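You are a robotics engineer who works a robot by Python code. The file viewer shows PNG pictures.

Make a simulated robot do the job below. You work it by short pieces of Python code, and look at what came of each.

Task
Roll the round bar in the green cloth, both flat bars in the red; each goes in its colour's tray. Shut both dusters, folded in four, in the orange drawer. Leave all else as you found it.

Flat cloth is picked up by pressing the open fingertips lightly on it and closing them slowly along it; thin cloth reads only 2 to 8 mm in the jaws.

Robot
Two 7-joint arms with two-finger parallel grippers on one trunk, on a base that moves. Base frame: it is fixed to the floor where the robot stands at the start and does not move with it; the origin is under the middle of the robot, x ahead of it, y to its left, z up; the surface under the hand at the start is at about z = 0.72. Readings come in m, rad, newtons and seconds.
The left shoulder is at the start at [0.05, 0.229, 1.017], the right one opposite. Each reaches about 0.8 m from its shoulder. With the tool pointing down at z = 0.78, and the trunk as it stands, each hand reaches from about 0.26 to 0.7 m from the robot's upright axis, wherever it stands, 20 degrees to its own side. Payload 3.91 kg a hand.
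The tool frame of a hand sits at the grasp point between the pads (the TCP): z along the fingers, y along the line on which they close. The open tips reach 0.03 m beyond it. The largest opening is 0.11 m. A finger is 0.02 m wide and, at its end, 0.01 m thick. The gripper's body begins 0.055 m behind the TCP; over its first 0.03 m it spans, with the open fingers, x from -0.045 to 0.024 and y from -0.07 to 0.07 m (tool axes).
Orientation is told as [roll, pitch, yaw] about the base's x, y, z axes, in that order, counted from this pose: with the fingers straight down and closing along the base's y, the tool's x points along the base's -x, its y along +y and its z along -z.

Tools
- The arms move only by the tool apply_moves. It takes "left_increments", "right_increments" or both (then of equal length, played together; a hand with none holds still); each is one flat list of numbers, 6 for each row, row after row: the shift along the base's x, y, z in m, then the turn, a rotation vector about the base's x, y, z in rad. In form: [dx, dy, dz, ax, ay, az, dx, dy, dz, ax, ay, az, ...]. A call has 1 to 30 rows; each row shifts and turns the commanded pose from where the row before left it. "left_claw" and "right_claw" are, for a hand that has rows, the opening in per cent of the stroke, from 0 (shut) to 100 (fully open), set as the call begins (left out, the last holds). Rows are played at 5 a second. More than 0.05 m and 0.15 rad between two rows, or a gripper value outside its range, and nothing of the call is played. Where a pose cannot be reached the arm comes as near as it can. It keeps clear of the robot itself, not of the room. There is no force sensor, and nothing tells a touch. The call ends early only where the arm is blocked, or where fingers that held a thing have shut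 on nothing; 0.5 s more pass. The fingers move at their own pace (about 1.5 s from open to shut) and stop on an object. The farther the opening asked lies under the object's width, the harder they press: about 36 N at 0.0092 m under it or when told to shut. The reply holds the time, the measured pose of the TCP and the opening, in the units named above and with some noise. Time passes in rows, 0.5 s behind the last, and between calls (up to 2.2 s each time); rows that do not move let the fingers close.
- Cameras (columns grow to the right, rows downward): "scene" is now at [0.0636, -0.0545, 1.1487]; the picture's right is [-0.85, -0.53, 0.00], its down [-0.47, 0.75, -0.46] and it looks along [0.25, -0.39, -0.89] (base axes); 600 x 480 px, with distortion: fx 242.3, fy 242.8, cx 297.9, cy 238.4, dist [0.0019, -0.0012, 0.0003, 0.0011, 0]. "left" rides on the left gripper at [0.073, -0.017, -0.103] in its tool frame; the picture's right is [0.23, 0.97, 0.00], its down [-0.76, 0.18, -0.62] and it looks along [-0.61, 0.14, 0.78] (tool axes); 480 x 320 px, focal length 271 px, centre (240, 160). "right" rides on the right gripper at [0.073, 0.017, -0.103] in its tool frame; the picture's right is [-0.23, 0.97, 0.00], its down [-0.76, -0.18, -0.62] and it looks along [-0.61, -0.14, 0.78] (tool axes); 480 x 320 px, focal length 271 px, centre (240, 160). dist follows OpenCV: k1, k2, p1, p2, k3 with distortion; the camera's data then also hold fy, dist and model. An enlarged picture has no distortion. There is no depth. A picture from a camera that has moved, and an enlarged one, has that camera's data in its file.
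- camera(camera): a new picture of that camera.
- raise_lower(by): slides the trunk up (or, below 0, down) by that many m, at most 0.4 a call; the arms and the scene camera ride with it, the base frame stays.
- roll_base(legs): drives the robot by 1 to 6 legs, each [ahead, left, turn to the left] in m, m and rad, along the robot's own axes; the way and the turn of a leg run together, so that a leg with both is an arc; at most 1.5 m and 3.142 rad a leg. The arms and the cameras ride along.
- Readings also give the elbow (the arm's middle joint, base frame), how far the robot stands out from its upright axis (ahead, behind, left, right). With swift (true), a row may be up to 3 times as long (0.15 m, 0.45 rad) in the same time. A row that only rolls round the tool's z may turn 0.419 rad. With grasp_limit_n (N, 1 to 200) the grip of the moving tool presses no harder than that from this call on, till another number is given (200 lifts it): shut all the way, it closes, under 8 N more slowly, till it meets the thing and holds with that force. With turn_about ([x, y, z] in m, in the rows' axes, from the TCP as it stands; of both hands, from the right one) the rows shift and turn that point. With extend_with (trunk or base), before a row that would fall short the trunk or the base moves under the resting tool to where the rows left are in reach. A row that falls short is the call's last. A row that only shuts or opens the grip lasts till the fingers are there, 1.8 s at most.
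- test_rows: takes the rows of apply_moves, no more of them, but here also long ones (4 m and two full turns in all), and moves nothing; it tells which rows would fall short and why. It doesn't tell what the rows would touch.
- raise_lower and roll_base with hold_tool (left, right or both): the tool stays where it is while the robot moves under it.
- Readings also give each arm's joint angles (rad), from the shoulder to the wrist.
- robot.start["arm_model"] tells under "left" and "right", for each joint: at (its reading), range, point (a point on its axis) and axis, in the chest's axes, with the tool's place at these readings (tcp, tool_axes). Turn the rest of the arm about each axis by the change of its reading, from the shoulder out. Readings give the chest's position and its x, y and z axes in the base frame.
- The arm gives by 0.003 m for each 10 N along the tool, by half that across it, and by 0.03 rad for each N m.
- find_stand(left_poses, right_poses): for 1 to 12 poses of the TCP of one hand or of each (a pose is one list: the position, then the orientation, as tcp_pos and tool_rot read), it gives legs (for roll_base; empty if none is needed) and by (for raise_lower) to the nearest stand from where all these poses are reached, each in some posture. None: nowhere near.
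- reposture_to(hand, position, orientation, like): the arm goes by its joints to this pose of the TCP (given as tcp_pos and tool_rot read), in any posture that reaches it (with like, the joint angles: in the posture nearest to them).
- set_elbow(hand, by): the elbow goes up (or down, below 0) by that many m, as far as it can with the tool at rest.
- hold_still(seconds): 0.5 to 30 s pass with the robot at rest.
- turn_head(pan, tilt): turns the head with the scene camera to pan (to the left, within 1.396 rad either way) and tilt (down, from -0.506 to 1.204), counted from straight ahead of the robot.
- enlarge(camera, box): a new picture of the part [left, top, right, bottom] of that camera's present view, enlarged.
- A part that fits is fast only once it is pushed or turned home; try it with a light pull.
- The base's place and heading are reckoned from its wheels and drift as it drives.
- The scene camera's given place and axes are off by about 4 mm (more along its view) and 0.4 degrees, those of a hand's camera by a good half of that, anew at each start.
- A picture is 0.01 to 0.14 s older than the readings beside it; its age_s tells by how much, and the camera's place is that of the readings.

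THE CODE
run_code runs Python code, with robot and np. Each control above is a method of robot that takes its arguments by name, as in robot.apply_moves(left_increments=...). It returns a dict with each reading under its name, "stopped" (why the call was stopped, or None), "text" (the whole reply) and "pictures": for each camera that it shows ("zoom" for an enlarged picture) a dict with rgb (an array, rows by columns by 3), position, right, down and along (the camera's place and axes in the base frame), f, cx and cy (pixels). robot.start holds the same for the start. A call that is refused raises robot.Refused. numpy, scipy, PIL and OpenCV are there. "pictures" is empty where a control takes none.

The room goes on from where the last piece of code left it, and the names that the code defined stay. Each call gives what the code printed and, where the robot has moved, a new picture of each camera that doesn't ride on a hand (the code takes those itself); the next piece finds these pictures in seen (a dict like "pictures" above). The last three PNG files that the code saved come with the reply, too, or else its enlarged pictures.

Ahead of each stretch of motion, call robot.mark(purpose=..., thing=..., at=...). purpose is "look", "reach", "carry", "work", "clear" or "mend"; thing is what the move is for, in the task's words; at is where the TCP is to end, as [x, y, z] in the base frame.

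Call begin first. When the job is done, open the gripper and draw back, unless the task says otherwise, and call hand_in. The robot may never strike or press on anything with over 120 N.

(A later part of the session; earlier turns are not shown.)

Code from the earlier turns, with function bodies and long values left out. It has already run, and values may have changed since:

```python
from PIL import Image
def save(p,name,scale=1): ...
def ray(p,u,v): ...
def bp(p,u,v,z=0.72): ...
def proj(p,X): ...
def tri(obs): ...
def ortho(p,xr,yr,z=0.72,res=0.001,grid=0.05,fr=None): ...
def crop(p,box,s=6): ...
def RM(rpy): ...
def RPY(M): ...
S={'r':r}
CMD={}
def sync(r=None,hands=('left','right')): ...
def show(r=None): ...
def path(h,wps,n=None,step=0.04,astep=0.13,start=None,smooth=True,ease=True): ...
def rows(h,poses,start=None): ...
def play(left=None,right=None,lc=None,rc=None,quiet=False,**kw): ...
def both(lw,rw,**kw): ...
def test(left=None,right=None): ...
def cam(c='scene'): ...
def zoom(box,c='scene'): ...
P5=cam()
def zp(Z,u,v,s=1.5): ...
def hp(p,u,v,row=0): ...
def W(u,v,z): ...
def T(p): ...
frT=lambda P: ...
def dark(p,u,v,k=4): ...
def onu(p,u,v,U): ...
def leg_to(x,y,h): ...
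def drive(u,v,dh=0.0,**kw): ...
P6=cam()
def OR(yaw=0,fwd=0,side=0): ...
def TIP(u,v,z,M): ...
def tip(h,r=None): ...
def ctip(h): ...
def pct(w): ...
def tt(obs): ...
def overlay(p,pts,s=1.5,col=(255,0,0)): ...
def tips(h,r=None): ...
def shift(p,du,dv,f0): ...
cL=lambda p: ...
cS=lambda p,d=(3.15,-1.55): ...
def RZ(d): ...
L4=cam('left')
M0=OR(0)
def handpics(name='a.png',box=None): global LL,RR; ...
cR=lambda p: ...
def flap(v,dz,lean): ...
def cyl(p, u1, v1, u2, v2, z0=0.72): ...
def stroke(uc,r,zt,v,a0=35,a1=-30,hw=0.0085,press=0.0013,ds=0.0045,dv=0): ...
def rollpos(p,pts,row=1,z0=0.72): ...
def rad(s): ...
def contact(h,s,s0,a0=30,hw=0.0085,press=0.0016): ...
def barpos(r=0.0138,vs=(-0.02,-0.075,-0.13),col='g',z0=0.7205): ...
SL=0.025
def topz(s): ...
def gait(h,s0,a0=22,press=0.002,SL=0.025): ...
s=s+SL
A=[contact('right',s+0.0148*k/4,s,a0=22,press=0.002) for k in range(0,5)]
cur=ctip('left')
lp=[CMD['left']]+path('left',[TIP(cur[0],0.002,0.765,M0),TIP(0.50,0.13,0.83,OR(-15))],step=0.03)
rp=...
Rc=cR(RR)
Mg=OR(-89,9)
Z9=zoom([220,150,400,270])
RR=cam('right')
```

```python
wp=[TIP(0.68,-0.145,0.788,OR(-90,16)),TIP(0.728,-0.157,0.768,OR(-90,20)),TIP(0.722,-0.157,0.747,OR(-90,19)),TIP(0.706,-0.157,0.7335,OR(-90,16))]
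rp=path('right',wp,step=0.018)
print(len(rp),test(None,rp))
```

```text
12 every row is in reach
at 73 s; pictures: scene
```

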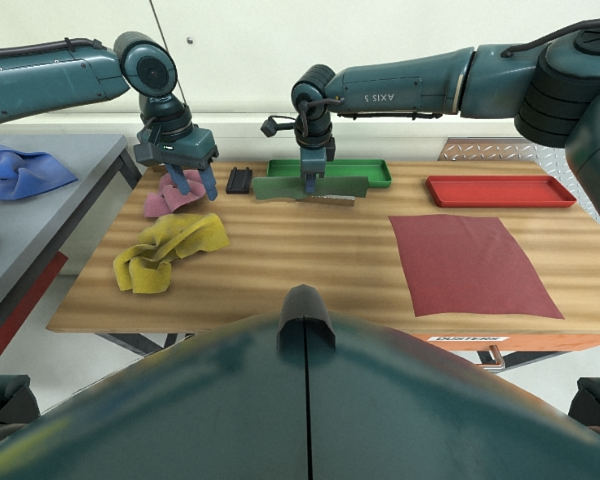

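```python
play(None,rp)
print(tip('right'))
Z9=zoom([245,130,405,220]); save(Z9,'b.png',1.6)
RR=cam('right'); save(RR,'a.png',2)
```

```text
t 76.2 stopped None
left [0.5153 0.0366 0.8591] [-0.002  0.003 -0.44 ] w 0.0505 elb [0.366 0.297 1.06 ] err [ 0.  -0.4 -0.9] q [ 1.77  0.78 -1.74  1.72  1.71 -1.53  0.68]
right [ 0.6572 -0.2817  0.7624] [ 0.278  0.    -1.752] w 0.0271 elb [ 0.323 -0.357  1.002] err [-0.4 -0.5  0.1] q [ 1.55  0.03 -1.9   0.6  -1.46  1.13 -0.98]
base [0.0079, -0.0728, -0.189] chest [0.0098, -0.0751, 1.0156]
[ 0.70567957 -0.15757869  0.73355181]
at 76 s; pictures: scene, b.png, a.png
```

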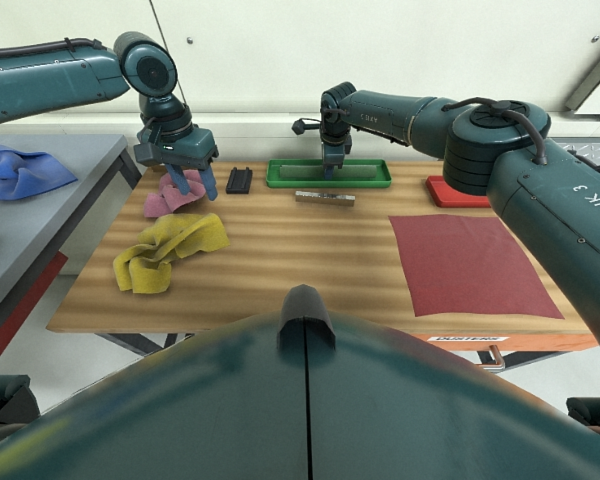

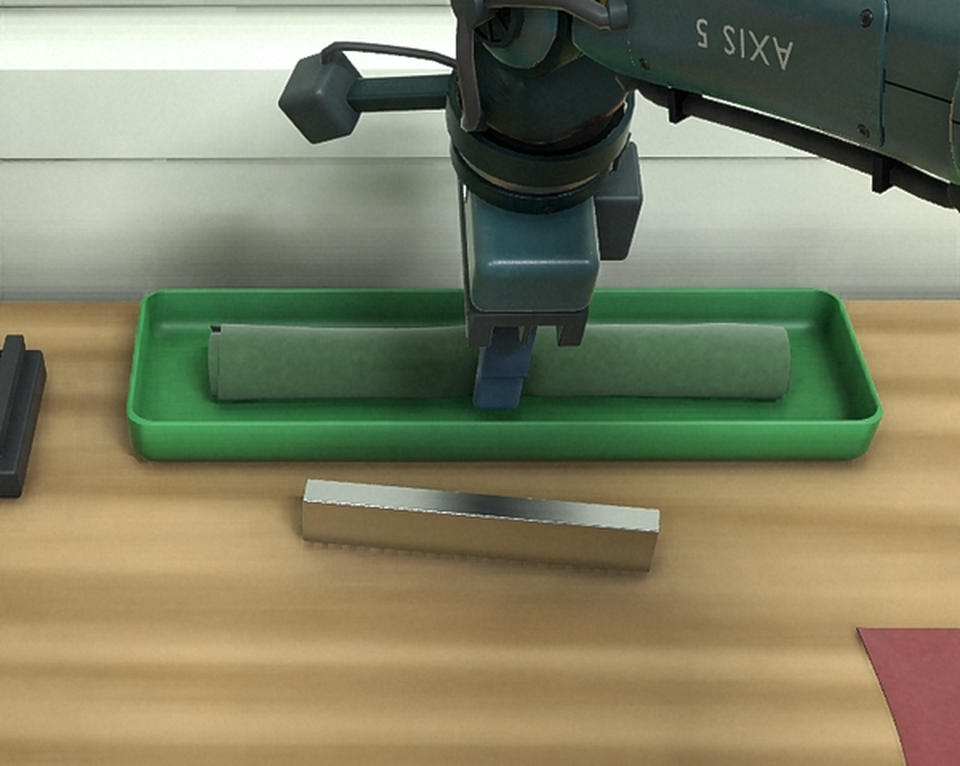

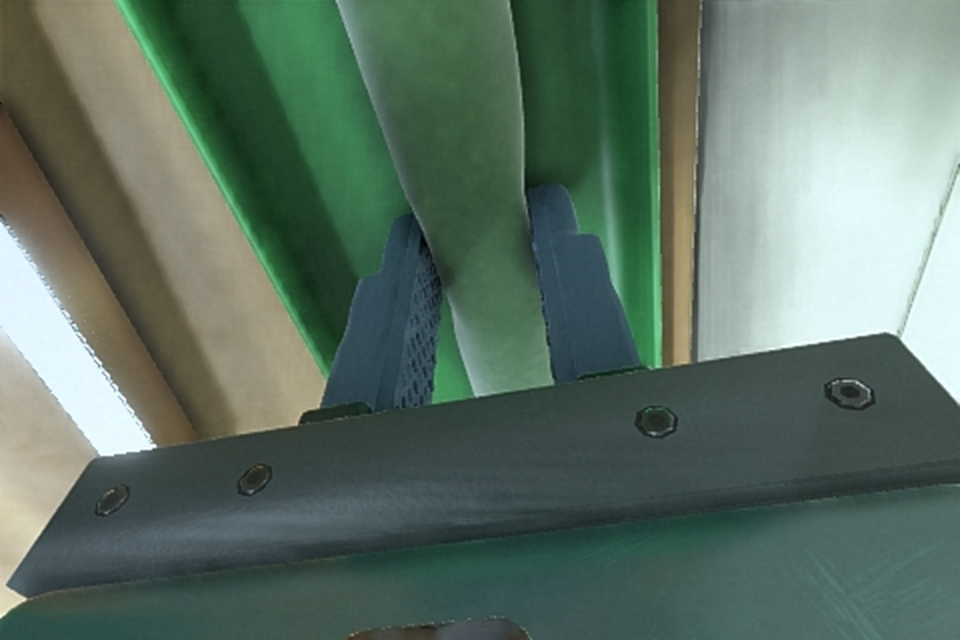

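```python
Mt=OR(-90,15)
play(None,[TIP(0.7035,-0.157,0.7315,Mt),TIP(0.702,-0.157,0.7297,Mt)])
print(tip('right'))
```

```text
t 76.8 stopped None
left [0.5151 0.0368 0.8592] [-0.002  0.002 -0.44 ] w 0.0505 elb [0.366 0.297 1.06 ] err [-0.2 -0.2 -0.8] q [ 1.77  0.78 -1.74  1.72  1.71 -1.53  0.68]
right [ 0.6545 -0.2798  0.7613] [ 0.264  0.    -1.752] w 0.0271 elb [ 0.323 -0.356  1.001] err [0.4 0.7 2.6] q [ 1.54  0.03 -1.9   0.6  -1.46  1.14 -0.98]
base [0.0079, -0.0728, -0.189] chest [0.0095, -0.0749, 1.0157]
[ 0.7022746  -0.15620155  0.73233938]
at 77 s; pictures: scene
```

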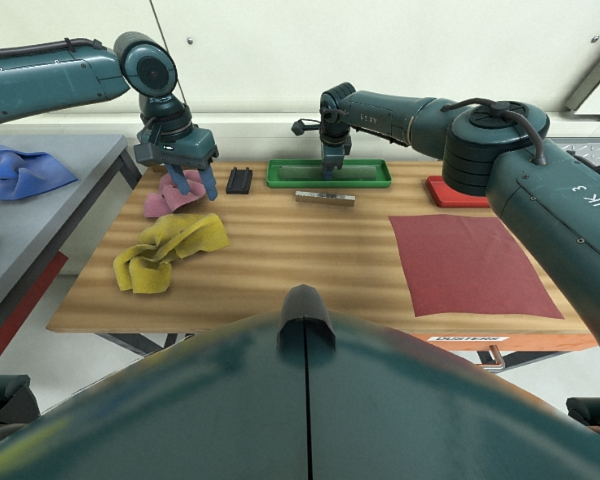

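```python
robot.mark(purpose="clear",thing="green roll",at=list(TIP(0.69,-0.157,0.78,Mt)[0]))
play(None,[TIP(0.7022,-0.1565,0.7325,Mt)],rc=pct(0.042),quiet=True)
Mf=OR(-97.8,0)
rp=path('right',[TIP(0.694,-0.156,0.763,Mt),TIP(0.65,-0.148,0.783,OR(-93,9)),TIP(0.597,-0.139,0.762,Mf)],step=0.025)
robot.mark(purpose="reach",thing="flat bar",at=list(TIP(0.596,-0.139,0.726,Mf)[0]))
play(None,rp)
Z9=zoom([245,130,405,220]); save(Z9,'b.png',1.6)
RR=cam('right'); save(RR,'a.png',2)
```

```text
t 79.4 stopped None
left [0.5149 0.0368 0.8594] [-0.002  0.002 -0.44 ] w 0.0505 elb [0.366 0.297 1.06 ] err [-0.4 -0.2 -0.6] q [ 1.77  0.78 -1.74  1.72  1.71 -1.53  0.68]
right [ 0.5614 -0.2447  0.7922] [ 0.004 -0.003 -1.892] w 0.0419 elb [ 0.312 -0.401  1.043] err [-0.4  0.5  0.2] q [ 1.68  0.18 -1.92  1.04 -1.31  1.35 -0.62]
base [0.0079, -0.0728, -0.189] chest [0.0093, -0.0749, 1.016]
at 79 s; pictures: scene, b.png, a.png
```

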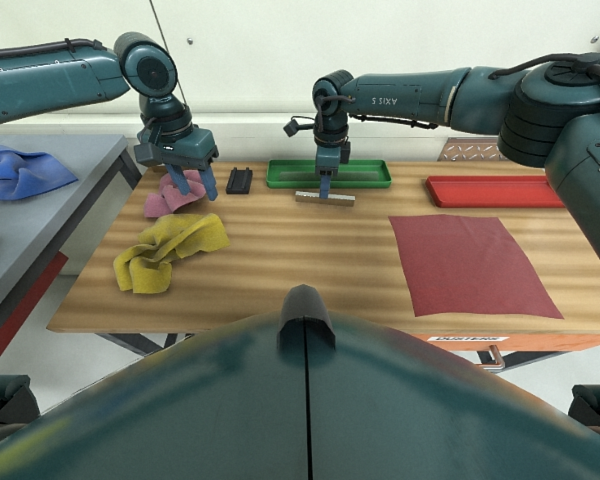

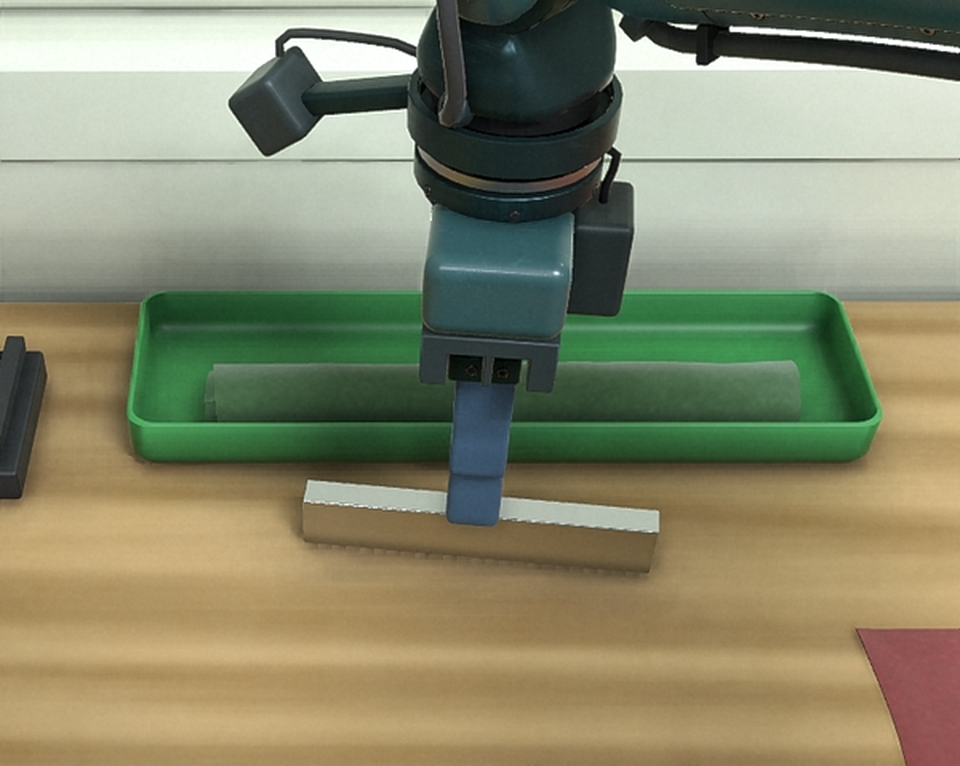

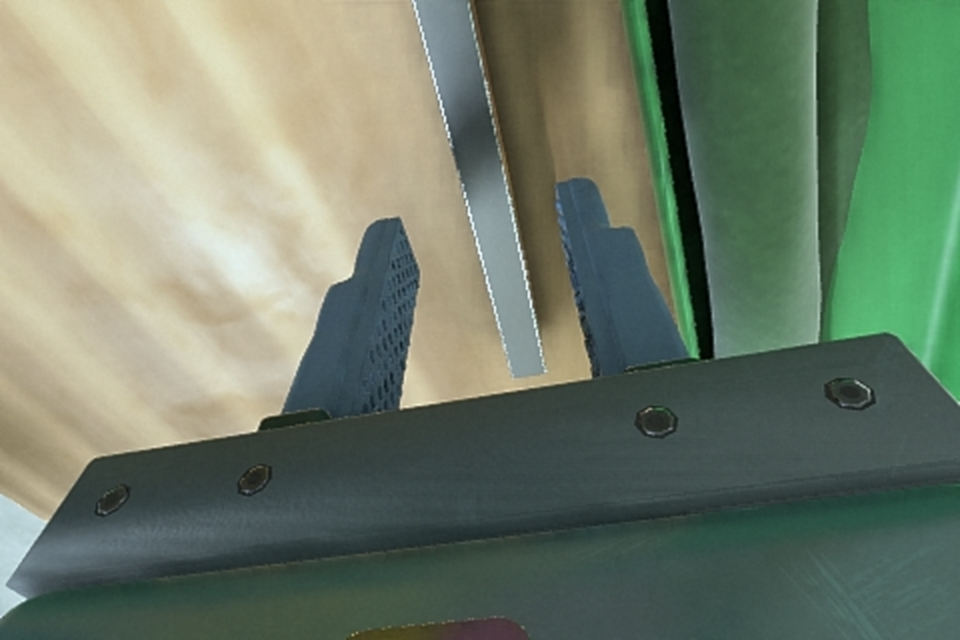

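```python
Rc=cR(RR)
pts=[T(bp(*hp(Rc,*uv),0.7435)) for uv in [(413,2),(469,2),(512,377),(546,373)]]
print(np.round(pts,4))
e=(pts[2]+pts[3])/2; m=(pts[0]+pts[1])/2; d=(m-e)/np.linalg.norm(m-e); c=e+d*0.075
print(c,np.degrees(np.arctan2(d[0],d[1])))
print('green tail',[T(bp(*hp(Rc,*uv),0.724)).round(4) for uv in [(869,20),(864,130),(835,280)]],[T(bp(*hp(Rc,*uv),0.738)).round(4) for uv in [(676,100),(816,100)]])
yaw=-90-np.degrees(np.arctan2(d[0],d[1]))
Mf=OR(yaw,0)
play(None,path('right',[TIP(c[0],c[1],0.7285,Mf)],step=0.014),rc=pct(0.036),quiet=True)
play(None,[CMD['right']],rc=0)
```

```text
[[ 0.5984 -0.0817  0.7435]
 [ 0.6111 -0.0867  0.7435]
 [ 0.5782 -0.2112  0.7435]
 [ 0.5912 -0.214   0.7435]]
[ 0.59625559 -0.13851301  0.7435    ] 8.856846833923745
green tail [array([ 0.7128, -0.1337,  0.724 ]), array([ 0.7129, -0.1669,  0.724 ]), array([ 0.7052, -0.2257,  0.724 ])] [array([ 0.6558, -0.1305,  0.738 ]), array([ 0.6925, -0.1447,  0.738 ])]
t 81.1 stopped None
left [0.5149 0.0367 0.8594] [-0.002  0.002 -0.44 ] w 0.0505 elb [0.366 0.297 1.06 ] err [-0.4 -0.3 -0.6] q [ 1.77  0.78 -1.74  1.72  1.71 -1.53  0.68]
right [ 0.5614 -0.244   0.7587] [-0.002 -0.005 -1.906] w 0.0135 elb [ 0.314 -0.396  1.024] err [0.2 0.6 0.2] q [ 1.62  0.16 -1.93  1.   -1.34  1.31 -0.62]
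base [0.0079, -0.0728, -0.189] chest [0.0093, -0.075, 1.016]
at 81 s; pictures: scene
```

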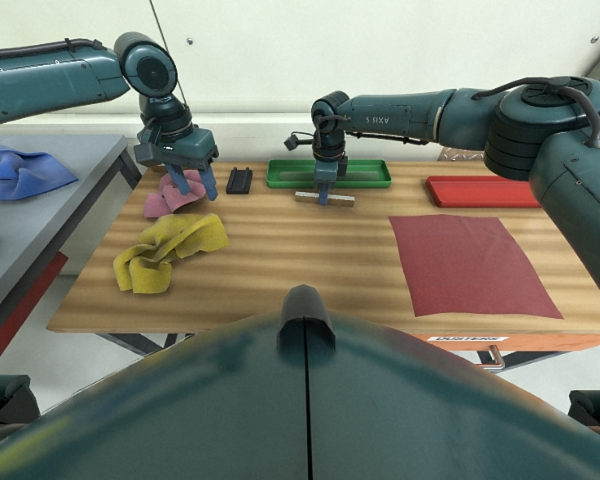

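```python
M9=OR(-90,0)
robot.mark(purpose="carry",thing="flat bar",at=list(TIP(0.4195,-0.428,0.7295,M9)[0]))
rp=path('right',[TIP(0.59,-0.145,0.755,Mf),TIP(0.50,-0.30,0.775,OR(-94)),TIP(0.4195,-0.428,0.745,M9)],step=0.035)
play(None,rp)
RR=cam('right'); save(RR,'a.png',2)
Z9=zoom([360,180,600,360]); save(Z9,'b.png',1.6)
```

```text
t 84.1 stopped None
left [0.515  0.0367 0.8592] [-0.002  0.002 -0.44 ] w 0.0505 elb [0.366 0.297 1.06 ] err [-0.3 -0.3 -0.8] q [ 1.77  0.78 -1.74  1.72  1.71 -1.52  0.68]
right [ 0.3347 -0.4968  0.7748] [ 0.002 -0.003 -1.756] w 0.0135 elb [ 0.069 -0.614  1.042] err [-0.   0.3 -0.2] q [ 1.89  1.26 -2.11  1.96 -1.58  1.31 -0.9 ]
base [0.0079, -0.0727, -0.189] chest [0.0095, -0.075, 1.0171]
at 84 s; pictures: scene, a.png, b.png
```

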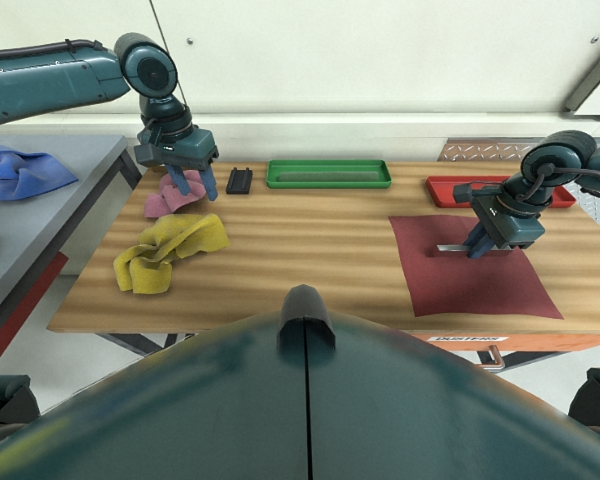

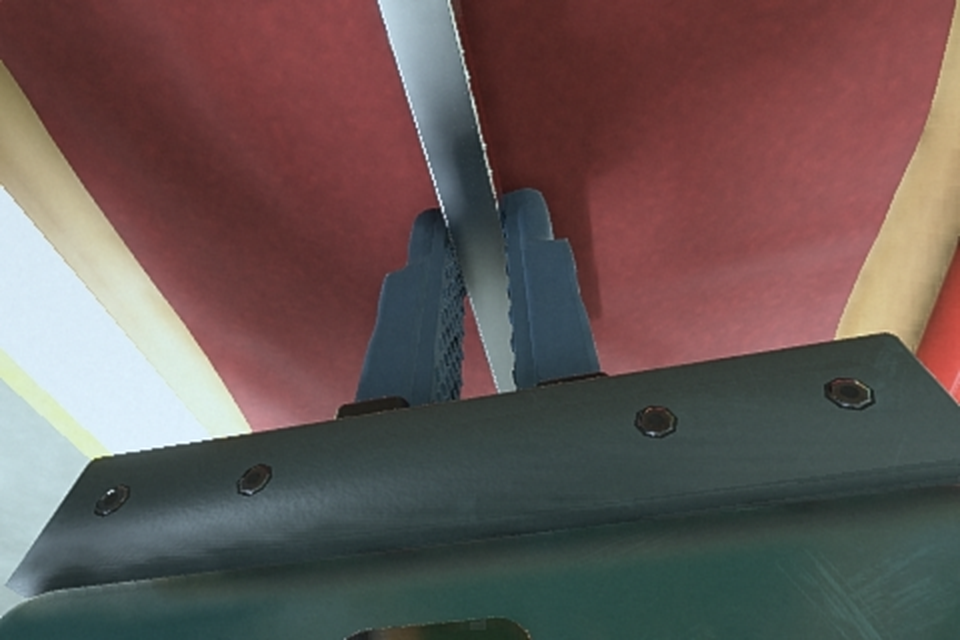

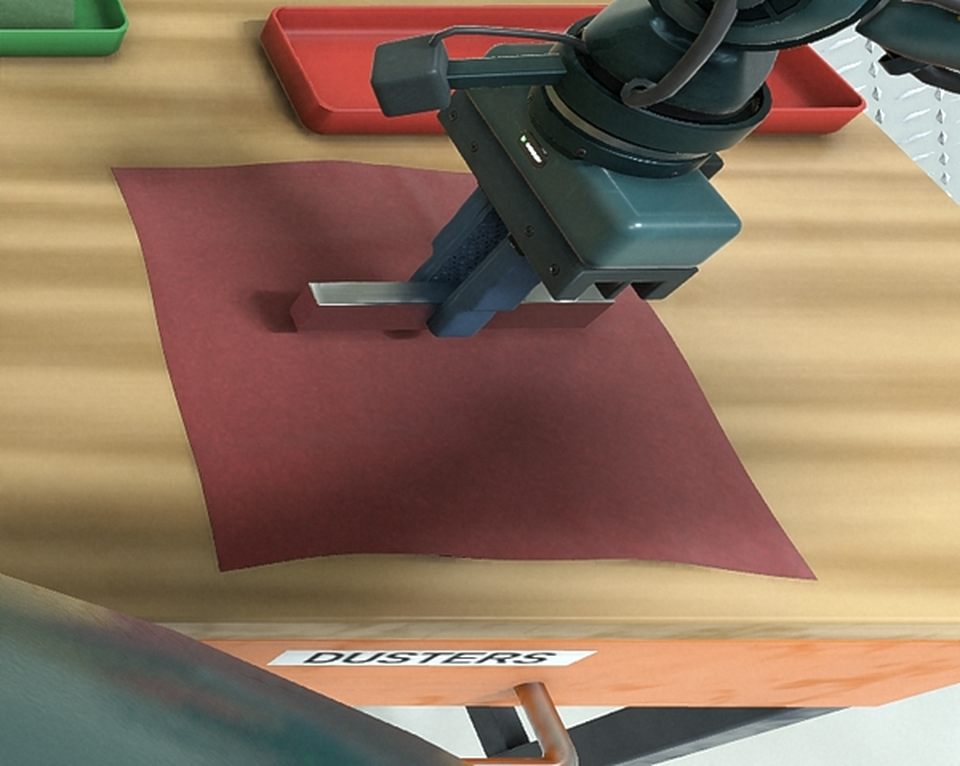

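```python
zb=0.745+0.015
a=T(bp(*zp(Z9,318,305,1.6),zb));b=T(bp(*zp(Z9,613,304,1.6),zb)); print('bar top near edge ends',a,b)
l=T(bp(*zp(Z9,168,360,1.6),0.721));rr=T(bp(*zp(Z9,688,360,1.6),0.721)); print('cloth sides',l,rr)
dv=(l[1]+rr[1])/2-(a[1]+b[1])/2; print(dv)
print([T(bp(*hp(cR(RR),*uv),0.7205)).round(4) for uv in [(0,62),(120,240),(248,430),(955,10),(920,150),(836,338)]])
VB=-0.428+float(np.clip(dv,-0.008,0.008))
play(None,path('right',[TIP(0.4195,VB,0.7297,M9)],n=3))
print(tip('right'))
```

```text
bar top near edge ends [ 0.41392899 -0.36112223  0.76      ] [ 0.41376853 -0.51095341  0.76      ]
cloth sides [ 0.40611421 -0.29597983  0.721     ] [ 0.404671   -0.57312323  0.721     ]
0.001486286672315651
[array([ 0.3001, -0.3599,  0.7205]), array([ 0.2962, -0.4155,  0.7205]), array([ 0.2893, -0.5136,  0.7205]), array([ 0.547 , -0.4055,  0.7205]), array([ 0.5477, -0.4434,  0.7205]), array([ 0.5353, -0.5164,  0.7205])]
t 85.2 stopped None
left [0.515  0.0366 0.8593] [-0.002  0.002 -0.44 ] w 0.0505 elb [0.366 0.297 1.06 ] err [-0.3 -0.4 -0.7] q [ 1.77  0.78 -1.74  1.72  1.71 -1.52  0.68]
right [ 0.3351 -0.4956  0.7592] [ 0.    -0.005 -1.756] w 0.0135 elb [ 0.074 -0.614  1.039] err [ 0.1  0.  -0.5] q [ 1.85  1.25 -2.12  1.95 -1.6   1.27 -0.89]
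base [0.0079, -0.0728, -0.189] chest [0.0094, -0.0749, 1.0171]
[ 0.41957598 -0.42660874  0.72920037]
at 85 s; pictures: scene
```

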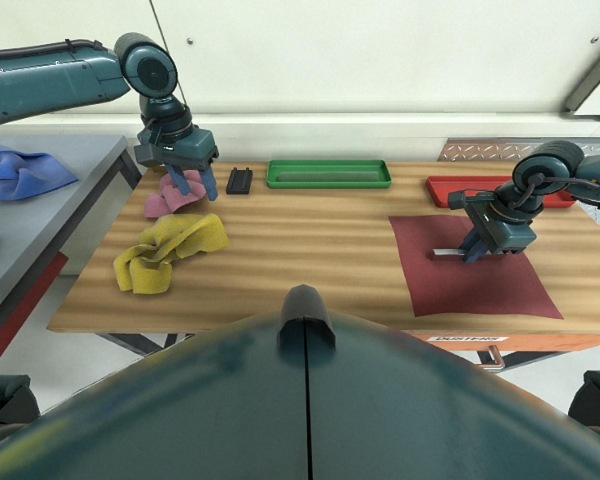

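```python
def settle(h,u,v,z,M,thr=0.0006,dz=0.0015,nmax=4):
    for k in range(nmax):
        a={h:[TIP(u,v,z,M)]}; play(quiet=True,**a)
        e=tip(h)[2]-z; print(round(z,4),round(e*1000,1))
        if e>thr: break
        z-=dz
    return z
z=settle('right',0.4195,VB,0.7275,M9)
```

```text
0.7275 0.7
at 86 s; pictures: scene
```

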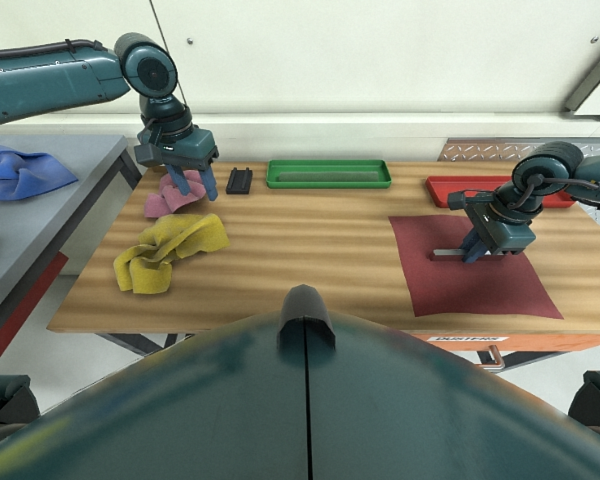

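```python
for lean in (12,18,22,26):
    lp=path('left',[TIP(0.71,0.27,0.80,OR(-89,lean)),TIP(0.735,0.287,0.731,OR(-89,lean))])
    print(lean,test(lp)[:300])
pz=TIP(0.735,0.287,0.729,OR(-89,8))
print(robot.find_stand(left_poses=[list(map(float,pz[0]))+list(map(float,RPY(pz[1])))])['text'])
robot.mark(purpose="clear",thing="flat bar",at=list(TIP(0.40,-0.44,0.82,M9)[0]))
play(None,[CMD['right']],rc=pct(0.035),quiet=True)
play(None,path('right',[TIP(0.4195,VB,0.76,M9),TIP(0.42,-0.41,0.81,OR(-70))],step=0.03))
Z9=zoom([130,140,230,220]); save(Z9,'b.png',1.6)
```

```text
12 left hand would fall short: row 13, 14 (row 13: the arm is stretched; short by 0.026 m and 0.0 rad; no clear posture reaches the last pose from here; it does with the base 0.1 m ahead and 0.0 to the left; it does with the tool turned by [-0.087, -0.524, 0.0] rad about the base axes; with extend_with
18 every row is in reach
22 every row is in reach
26 every row is in reach
legs: [[0.0, 0.15, 0.0], [0.0, 0.0, -1.047]]
by: 0.0
t 88.0 stopped None
left [0.5149 0.0368 0.8594] [-0.002  0.002 -0.44 ] w 0.0505 elb [0.366 0.297 1.06 ] err [-0.4 -0.2 -0.6] q [ 1.77  0.78 -1.74  1.72  1.71 -1.52  0.68]
right [ 0.3383 -0.4791  0.84  ] [ 0.    -0.002 -1.402] w 0.0347 elb [ 0.07  -0.613  1.054] err [-0.2  0.4 -0. ] q [ 1.97  1.25 -1.99  2.   -1.48  1.48 -1.21]
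base [0.0079, -0.0728, -0.189] chest [0.0093, -0.0748, 1.0171]
at 88 s; pictures: scene, b.png
```

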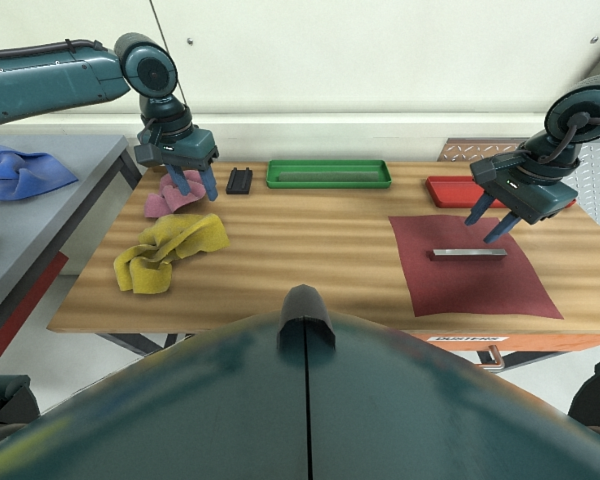

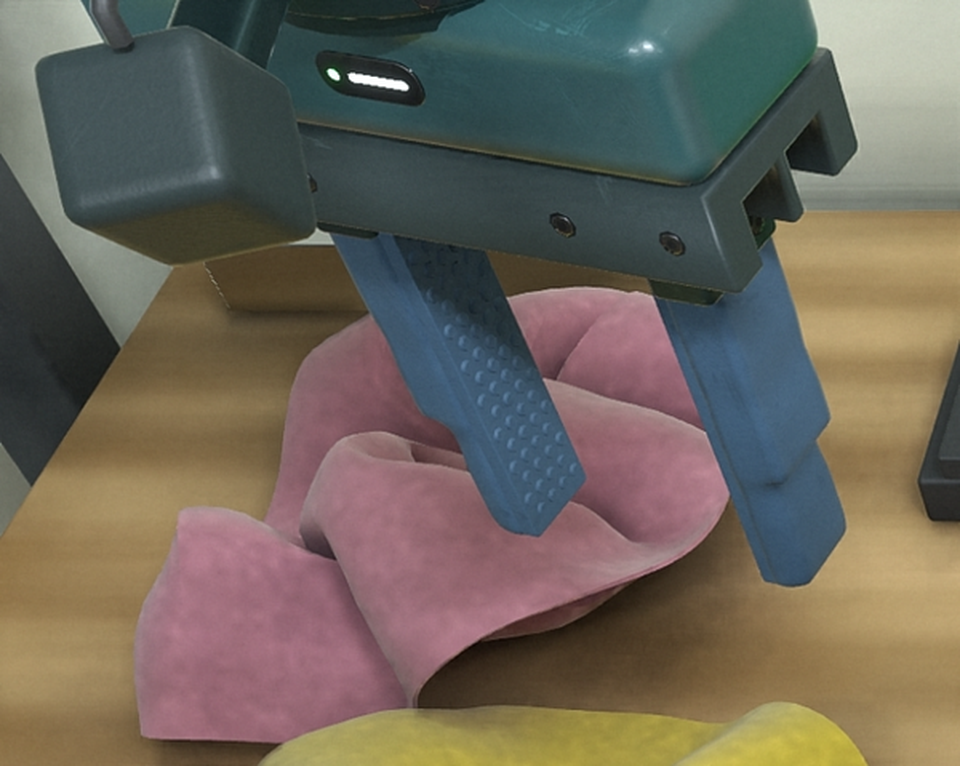

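```python
M2=OR(-88.8,19)
robot.mark(purpose="reach",thing="flat bar",at=list(TIP(0.735,0.286,0.729,M2)[0]))
lp=path('left',[TIP(0.62,0.22,0.825,OR(-55,10)),TIP(0.724,0.286,0.772,M2)])
print(test(lp))
play(lp,lc=pct(0.032))
LL=cam('left'); save(LL,'a.png',2)
Z9=zoom([130,120,230,200]); overlay(cS(Z9),tips('left'),1.6).save('b.png')
```

```text
every row is in reach
t 90.9 stopped None
left [0.7536 0.1508 0.7998] [ 0.332 -0.011 -1.737] w 0.0323 elb [0.4   0.225 1.003] err [-0.7 -0.7 -0.6] q [ 1.52  0.52 -1.63  0.61  1.58 -1.16 -1.45]
right [ 0.3382 -0.4792  0.84  ] [ 0.    -0.002 -1.403] w 0.0347 elb [ 0.07  -0.613  1.055] err [-0.3  0.3 -0. ] q [ 1.97  1.25 -1.99  2.   -1.48  1.48 -1.21]
base [0.0079, -0.0728, -0.189] chest [0.0093, -0.0749, 1.0175]
at 91 s; pictures: scene, a.png, b.png
```

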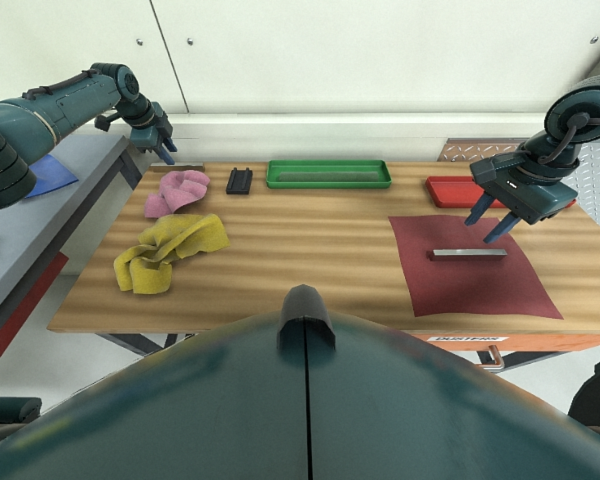

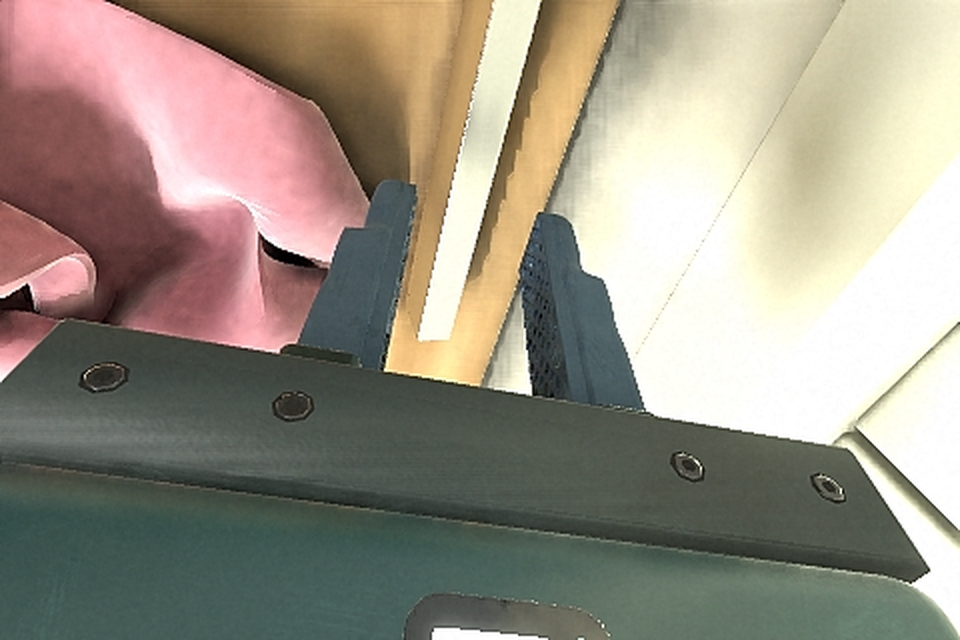

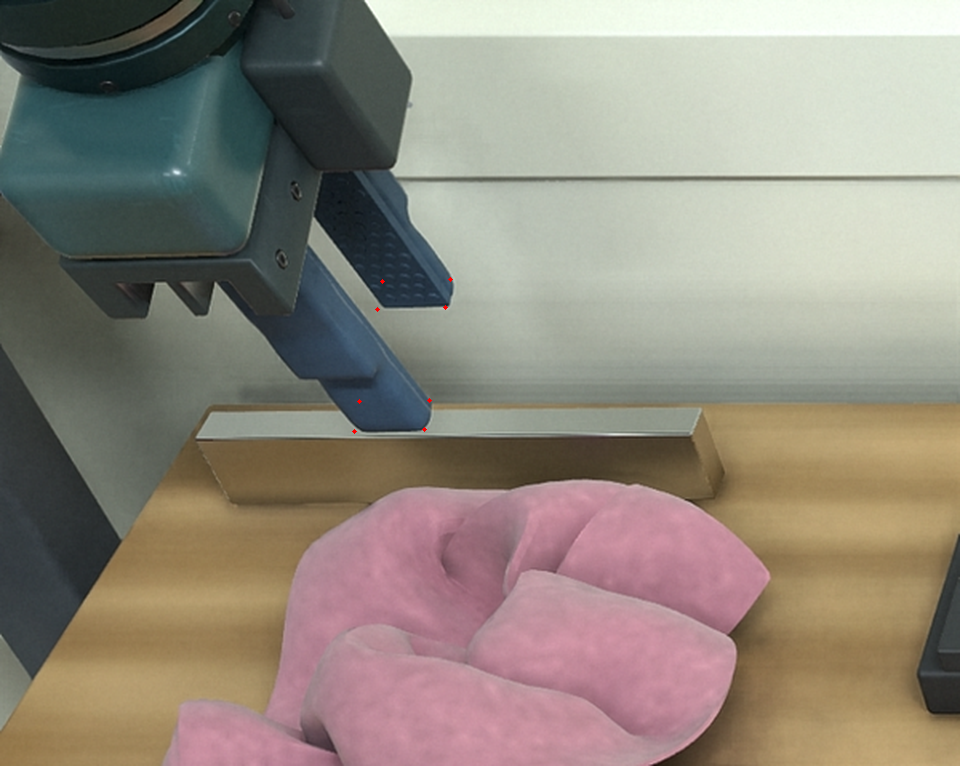

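```python
Lc=cL(LL);Zc=cS(Z9)
print(tt([hp(Lc,418,340),zp(Zc,692,433,1.6)]),tt([hp(Lc,449,340),zp(Zc,700,408,1.6)]))
for zt in (0.741,):
    print([T(bp(*hp(Lc,*uv),zt)).round(4) for uv in [(418,340),(449,340),(492,2),(542,2)]])
    print([T(bp(*zp(Zc,*uv,1.6),zt)).round(4) for uv in [(692,433),(700,408),(197,440),(209,412)]])
print('duster edge',[T(bp(*hp(Lc,*uv),0.73)).round(4) for uv in [(315,102),(370,203)]])
```

```text
(array([0.7305, 0.2135, 0.7384]), array([0.7, 0.7])) (array([0.7433, 0.2139, 0.739 ]), array([0.2, 0.2]))
[array([0.7288, 0.2166, 0.741 ]), array([0.7421, 0.2159, 0.741 ]), array([0.726, 0.337, 0.741]), array([0.74  , 0.3396, 0.741 ])]
[array([0.7279, 0.2118, 0.741 ]), array([0.7407, 0.2125, 0.741 ]), array([0.7252, 0.3603, 0.741 ]), array([0.7394, 0.3621, 0.741 ])]
duster edge [array([0.6849, 0.3011, 0.73  ]), array([0.7047, 0.2701, 0.73  ])]
at 91 s; pictures: none, as the robot has not moved
```

```python
lp=path('left',[TIP(0.7335,0.2875,0.7262,M2)],step=0.014)
print(test(lp))
play(lp,quiet=True); print(tip('left'))
play([CMD['left']],lc=0,quiet=True); print(S['r']['left_gripper_width'],tip('left'))
LL=cam('left'); save(LL,'a.png',2)
```

```text
every row is in reach
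[0.7327146  0.28660599 0.72753994]
0.0135 [0.73226348 0.28658879 0.72721988]
at 93 s; pictures: scene, a.png
```

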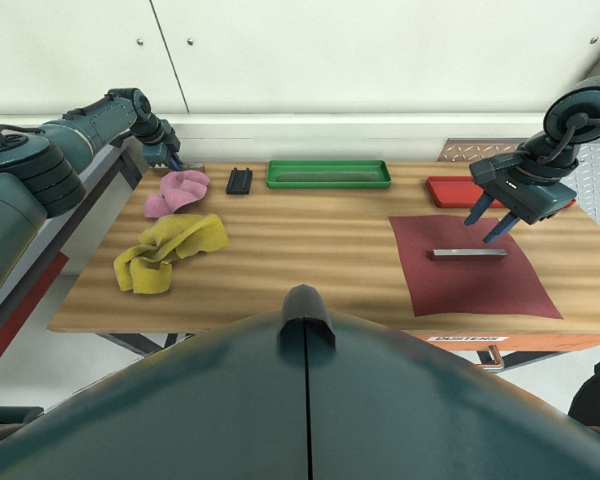

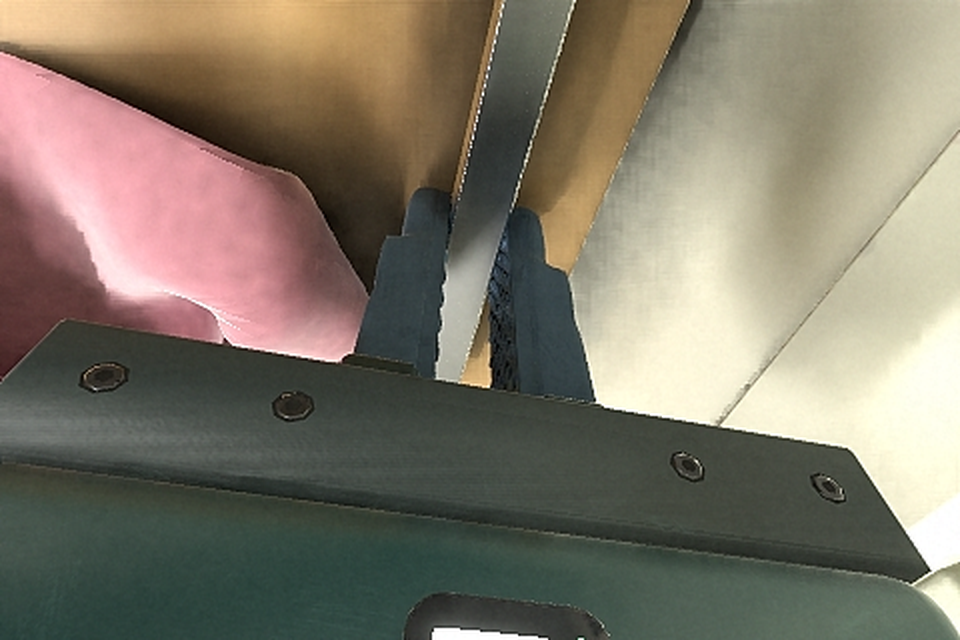

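```python
robot.mark(purpose="carry",thing="flat bar",at=list(TIP(0.3925,-0.427,0.728,M9)[0]))
lp,rp=both([TIP(0.725,0.2865,0.765,M2),TIP(0.68,0.26,0.80,OR(-89,17)),TIP(0.52,0.09,0.805,OR(-90,6)),TIP(0.385,-0.07,0.79,M9)],[TIP(0.37,-0.29,0.80,OR(-10))])
print(test(lp,rp))
play(lp,rp)
crop(P5,(420,300,560,370),6).save('a.png')
crop(P6,(410,320,550,390),6).save('b.png')
RR=cam('right'); save(RR,'c.png',2)
```

```text
every row is in reach
t 96.5 stopped None
left [ 0.3653 -0.1389  0.8201] [-0.003 -0.005 -1.749] w 0.0135 elb [0.409 0.157 1.05 ] err [-0.6 -0.1  0.1] q [ 1.7   0.3  -1.71  1.91  1.65 -1.43  0.04]
right [ 0.3116 -0.3519  0.8296] [-0.004  0.003 -0.359] w 0.0347 elb [ 0.136 -0.589  1.075] err [ 0.5  0.5 -0.4] q [ 1.95  1.01 -1.98  2.25 -1.47  1.38 -1.78]
base [0.0079, -0.0728, -0.189] chest [0.0093, -0.0746, 1.0159]
at 96 s; pictures: scene, a.png, b.png, c.png
```

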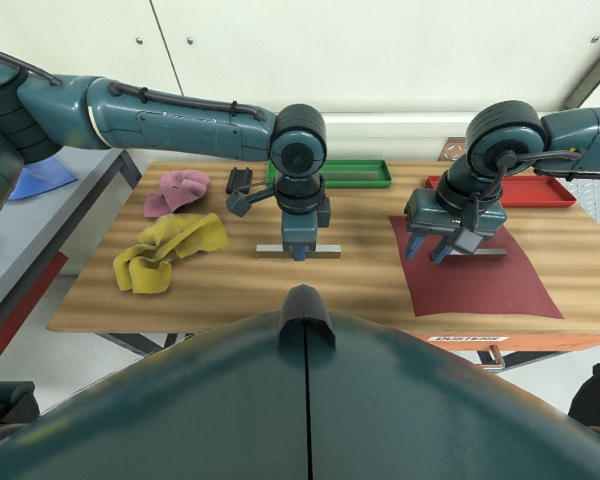

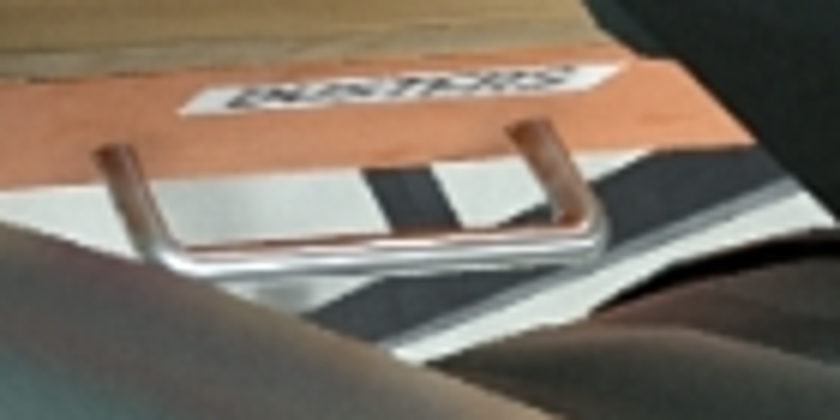

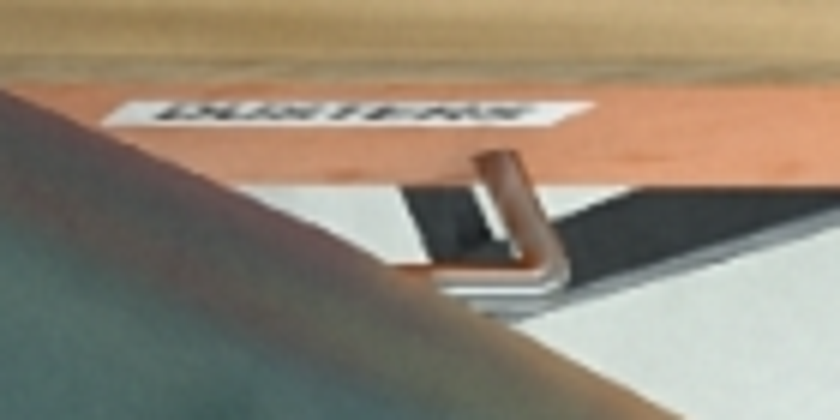

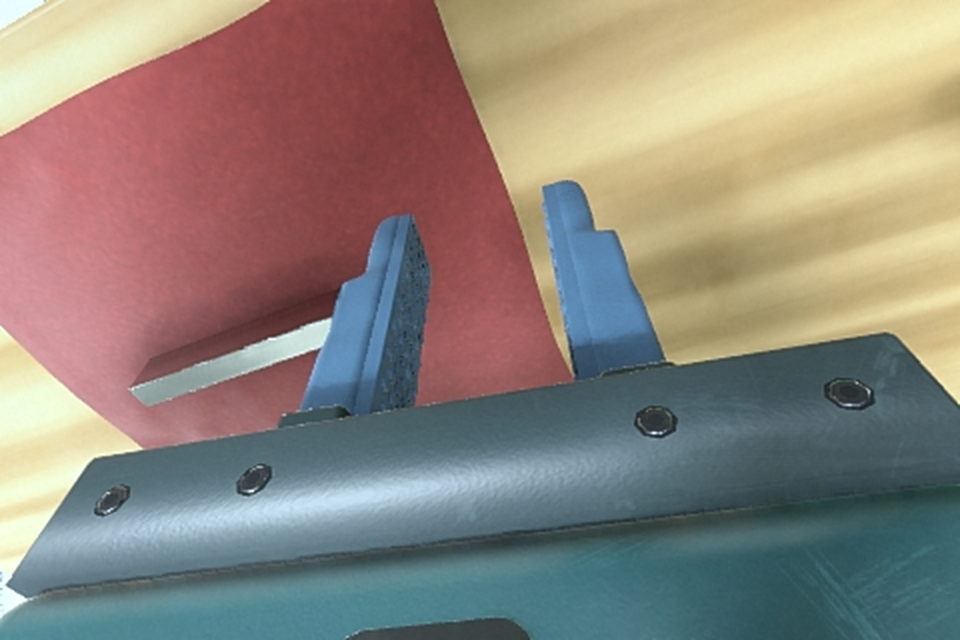

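```python
def cp(p,box,u,v,s=6): return (p,box[0]+(u+.5)/s-.5,box[1]+(v+.5)/s-.5)
b5=(420,300);b6=(410,320)
print('post root',tt([cp(P5,b5,528,125),cp(P6,b6,495,155)]),'corner',tt([cp(P5,b5,590,245),cp(P6,b6,552,278)]))
for U in (0.27,0.275,0.28):
    a=onu(*cp(P5,b5,528,128),U);b=onu(*cp(P5,b5,113,155),U);print(U,a,b,T(bp(*cp(P5,b5,380,257),a[2])),'front bottom',onu(*cp(P5,b5,300,171),U),'top',onu(*cp(P5,b5,300,62),U))
print(S['r']['stands out'])
Image.fromarray(L4['rgb'][:130,:130]).resize((780,780),Image.BICUBIC).save('a.png')
```

```text
post root (array([ 0.2688, -0.4849,  0.6168]), array([0.3, 0.3])) corner (array([ 0.2345, -0.5098,  0.5838]), array([1.1, 1.1]))
0.27 [ 0.27       -0.48995644  0.61026046] [ 0.27       -0.32796274  0.61100377] [ 0.22849736 -0.40878413  0.61026046] front bottom [ 0.27       -0.42113019  0.57448141] top [ 0.27       -0.35121759  0.69688818]
0.275 [ 0.275      -0.50482128  0.59352844] [ 0.275      -0.33791587  0.59429429] [ 0.23223898 -0.42118779  0.59352844] front bottom [ 0.275      -0.43390819  0.55666456] top [ 0.275      -0.36187581  0.68278275]
0.28 [ 0.28       -0.51968613  0.57679642] [ 0.28       -0.34786899  0.57758481] [ 0.23598061 -0.43359145  0.57679642] front bottom [ 0.28      -0.4466862  0.5388477] top [ 0.28       -0.37253403  0.66867732]
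[0.42, 0.3, 0.35, 0.55]
at 96 s; pictures: a.png
```

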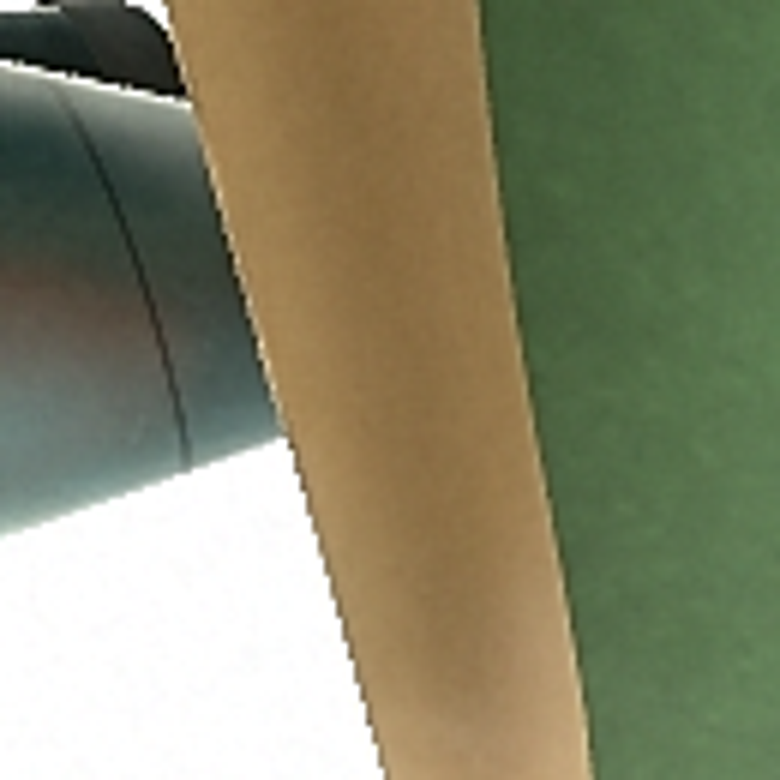

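```python
r=drive(0.0,-0.43)
print(r['text'][:200])
P10=cam()
Image.fromarray(ortho(P10,(0.2,0.85),(-0.85,0.45),res=0.00125,grid=0.05,fr=frT)).save('a.png')
Z9=zoom([200,170,400,330]); save(Z9,'b.png',1.6)
LL=cam('left'); save(LL,'c.png',2)
```

```text
leg [-0.019867644771025598, -0.35991215613339894, 0.006275905420576017]
t 100.2 stopped None
left [ 0.2831 -0.4816  0.8196] [-0.002 -0.005 -1.735] w 0.0135 elb [ 0.322 -0.186  1.05 ] err [0. 0. 0.] q [ 1.69  0.3  -1.72  1.91  1.65 -1.43  0.03]
right [ 0.2323 -0.6957  0.8298] [-0.004  0.003 -0.347] w 0.0347 elb [ 0.061 -0.935  1.075] err [0. 0. 0.] q [ 1.95  1.01 -1.98  2.25 -1.47  1.38 -1.78]
base [-0.0718, -0.4176, -0.168] chest [-0.0739, -0.4226, 1.0159]
t: 100.2
left_tcp_pos: [0.2831, -0.4816, 0.8196]
left_tool_rot: [-0.002, -0.005, -1.735]
left_gripper_width: 0.0135
left_joint angles: [1.693, 0.298, -1.716, 1.911, 1.648, -1.426, 0.033]
left_elbow: [
at 100 s; pictures: scene, a.png, b.png, c.png
```

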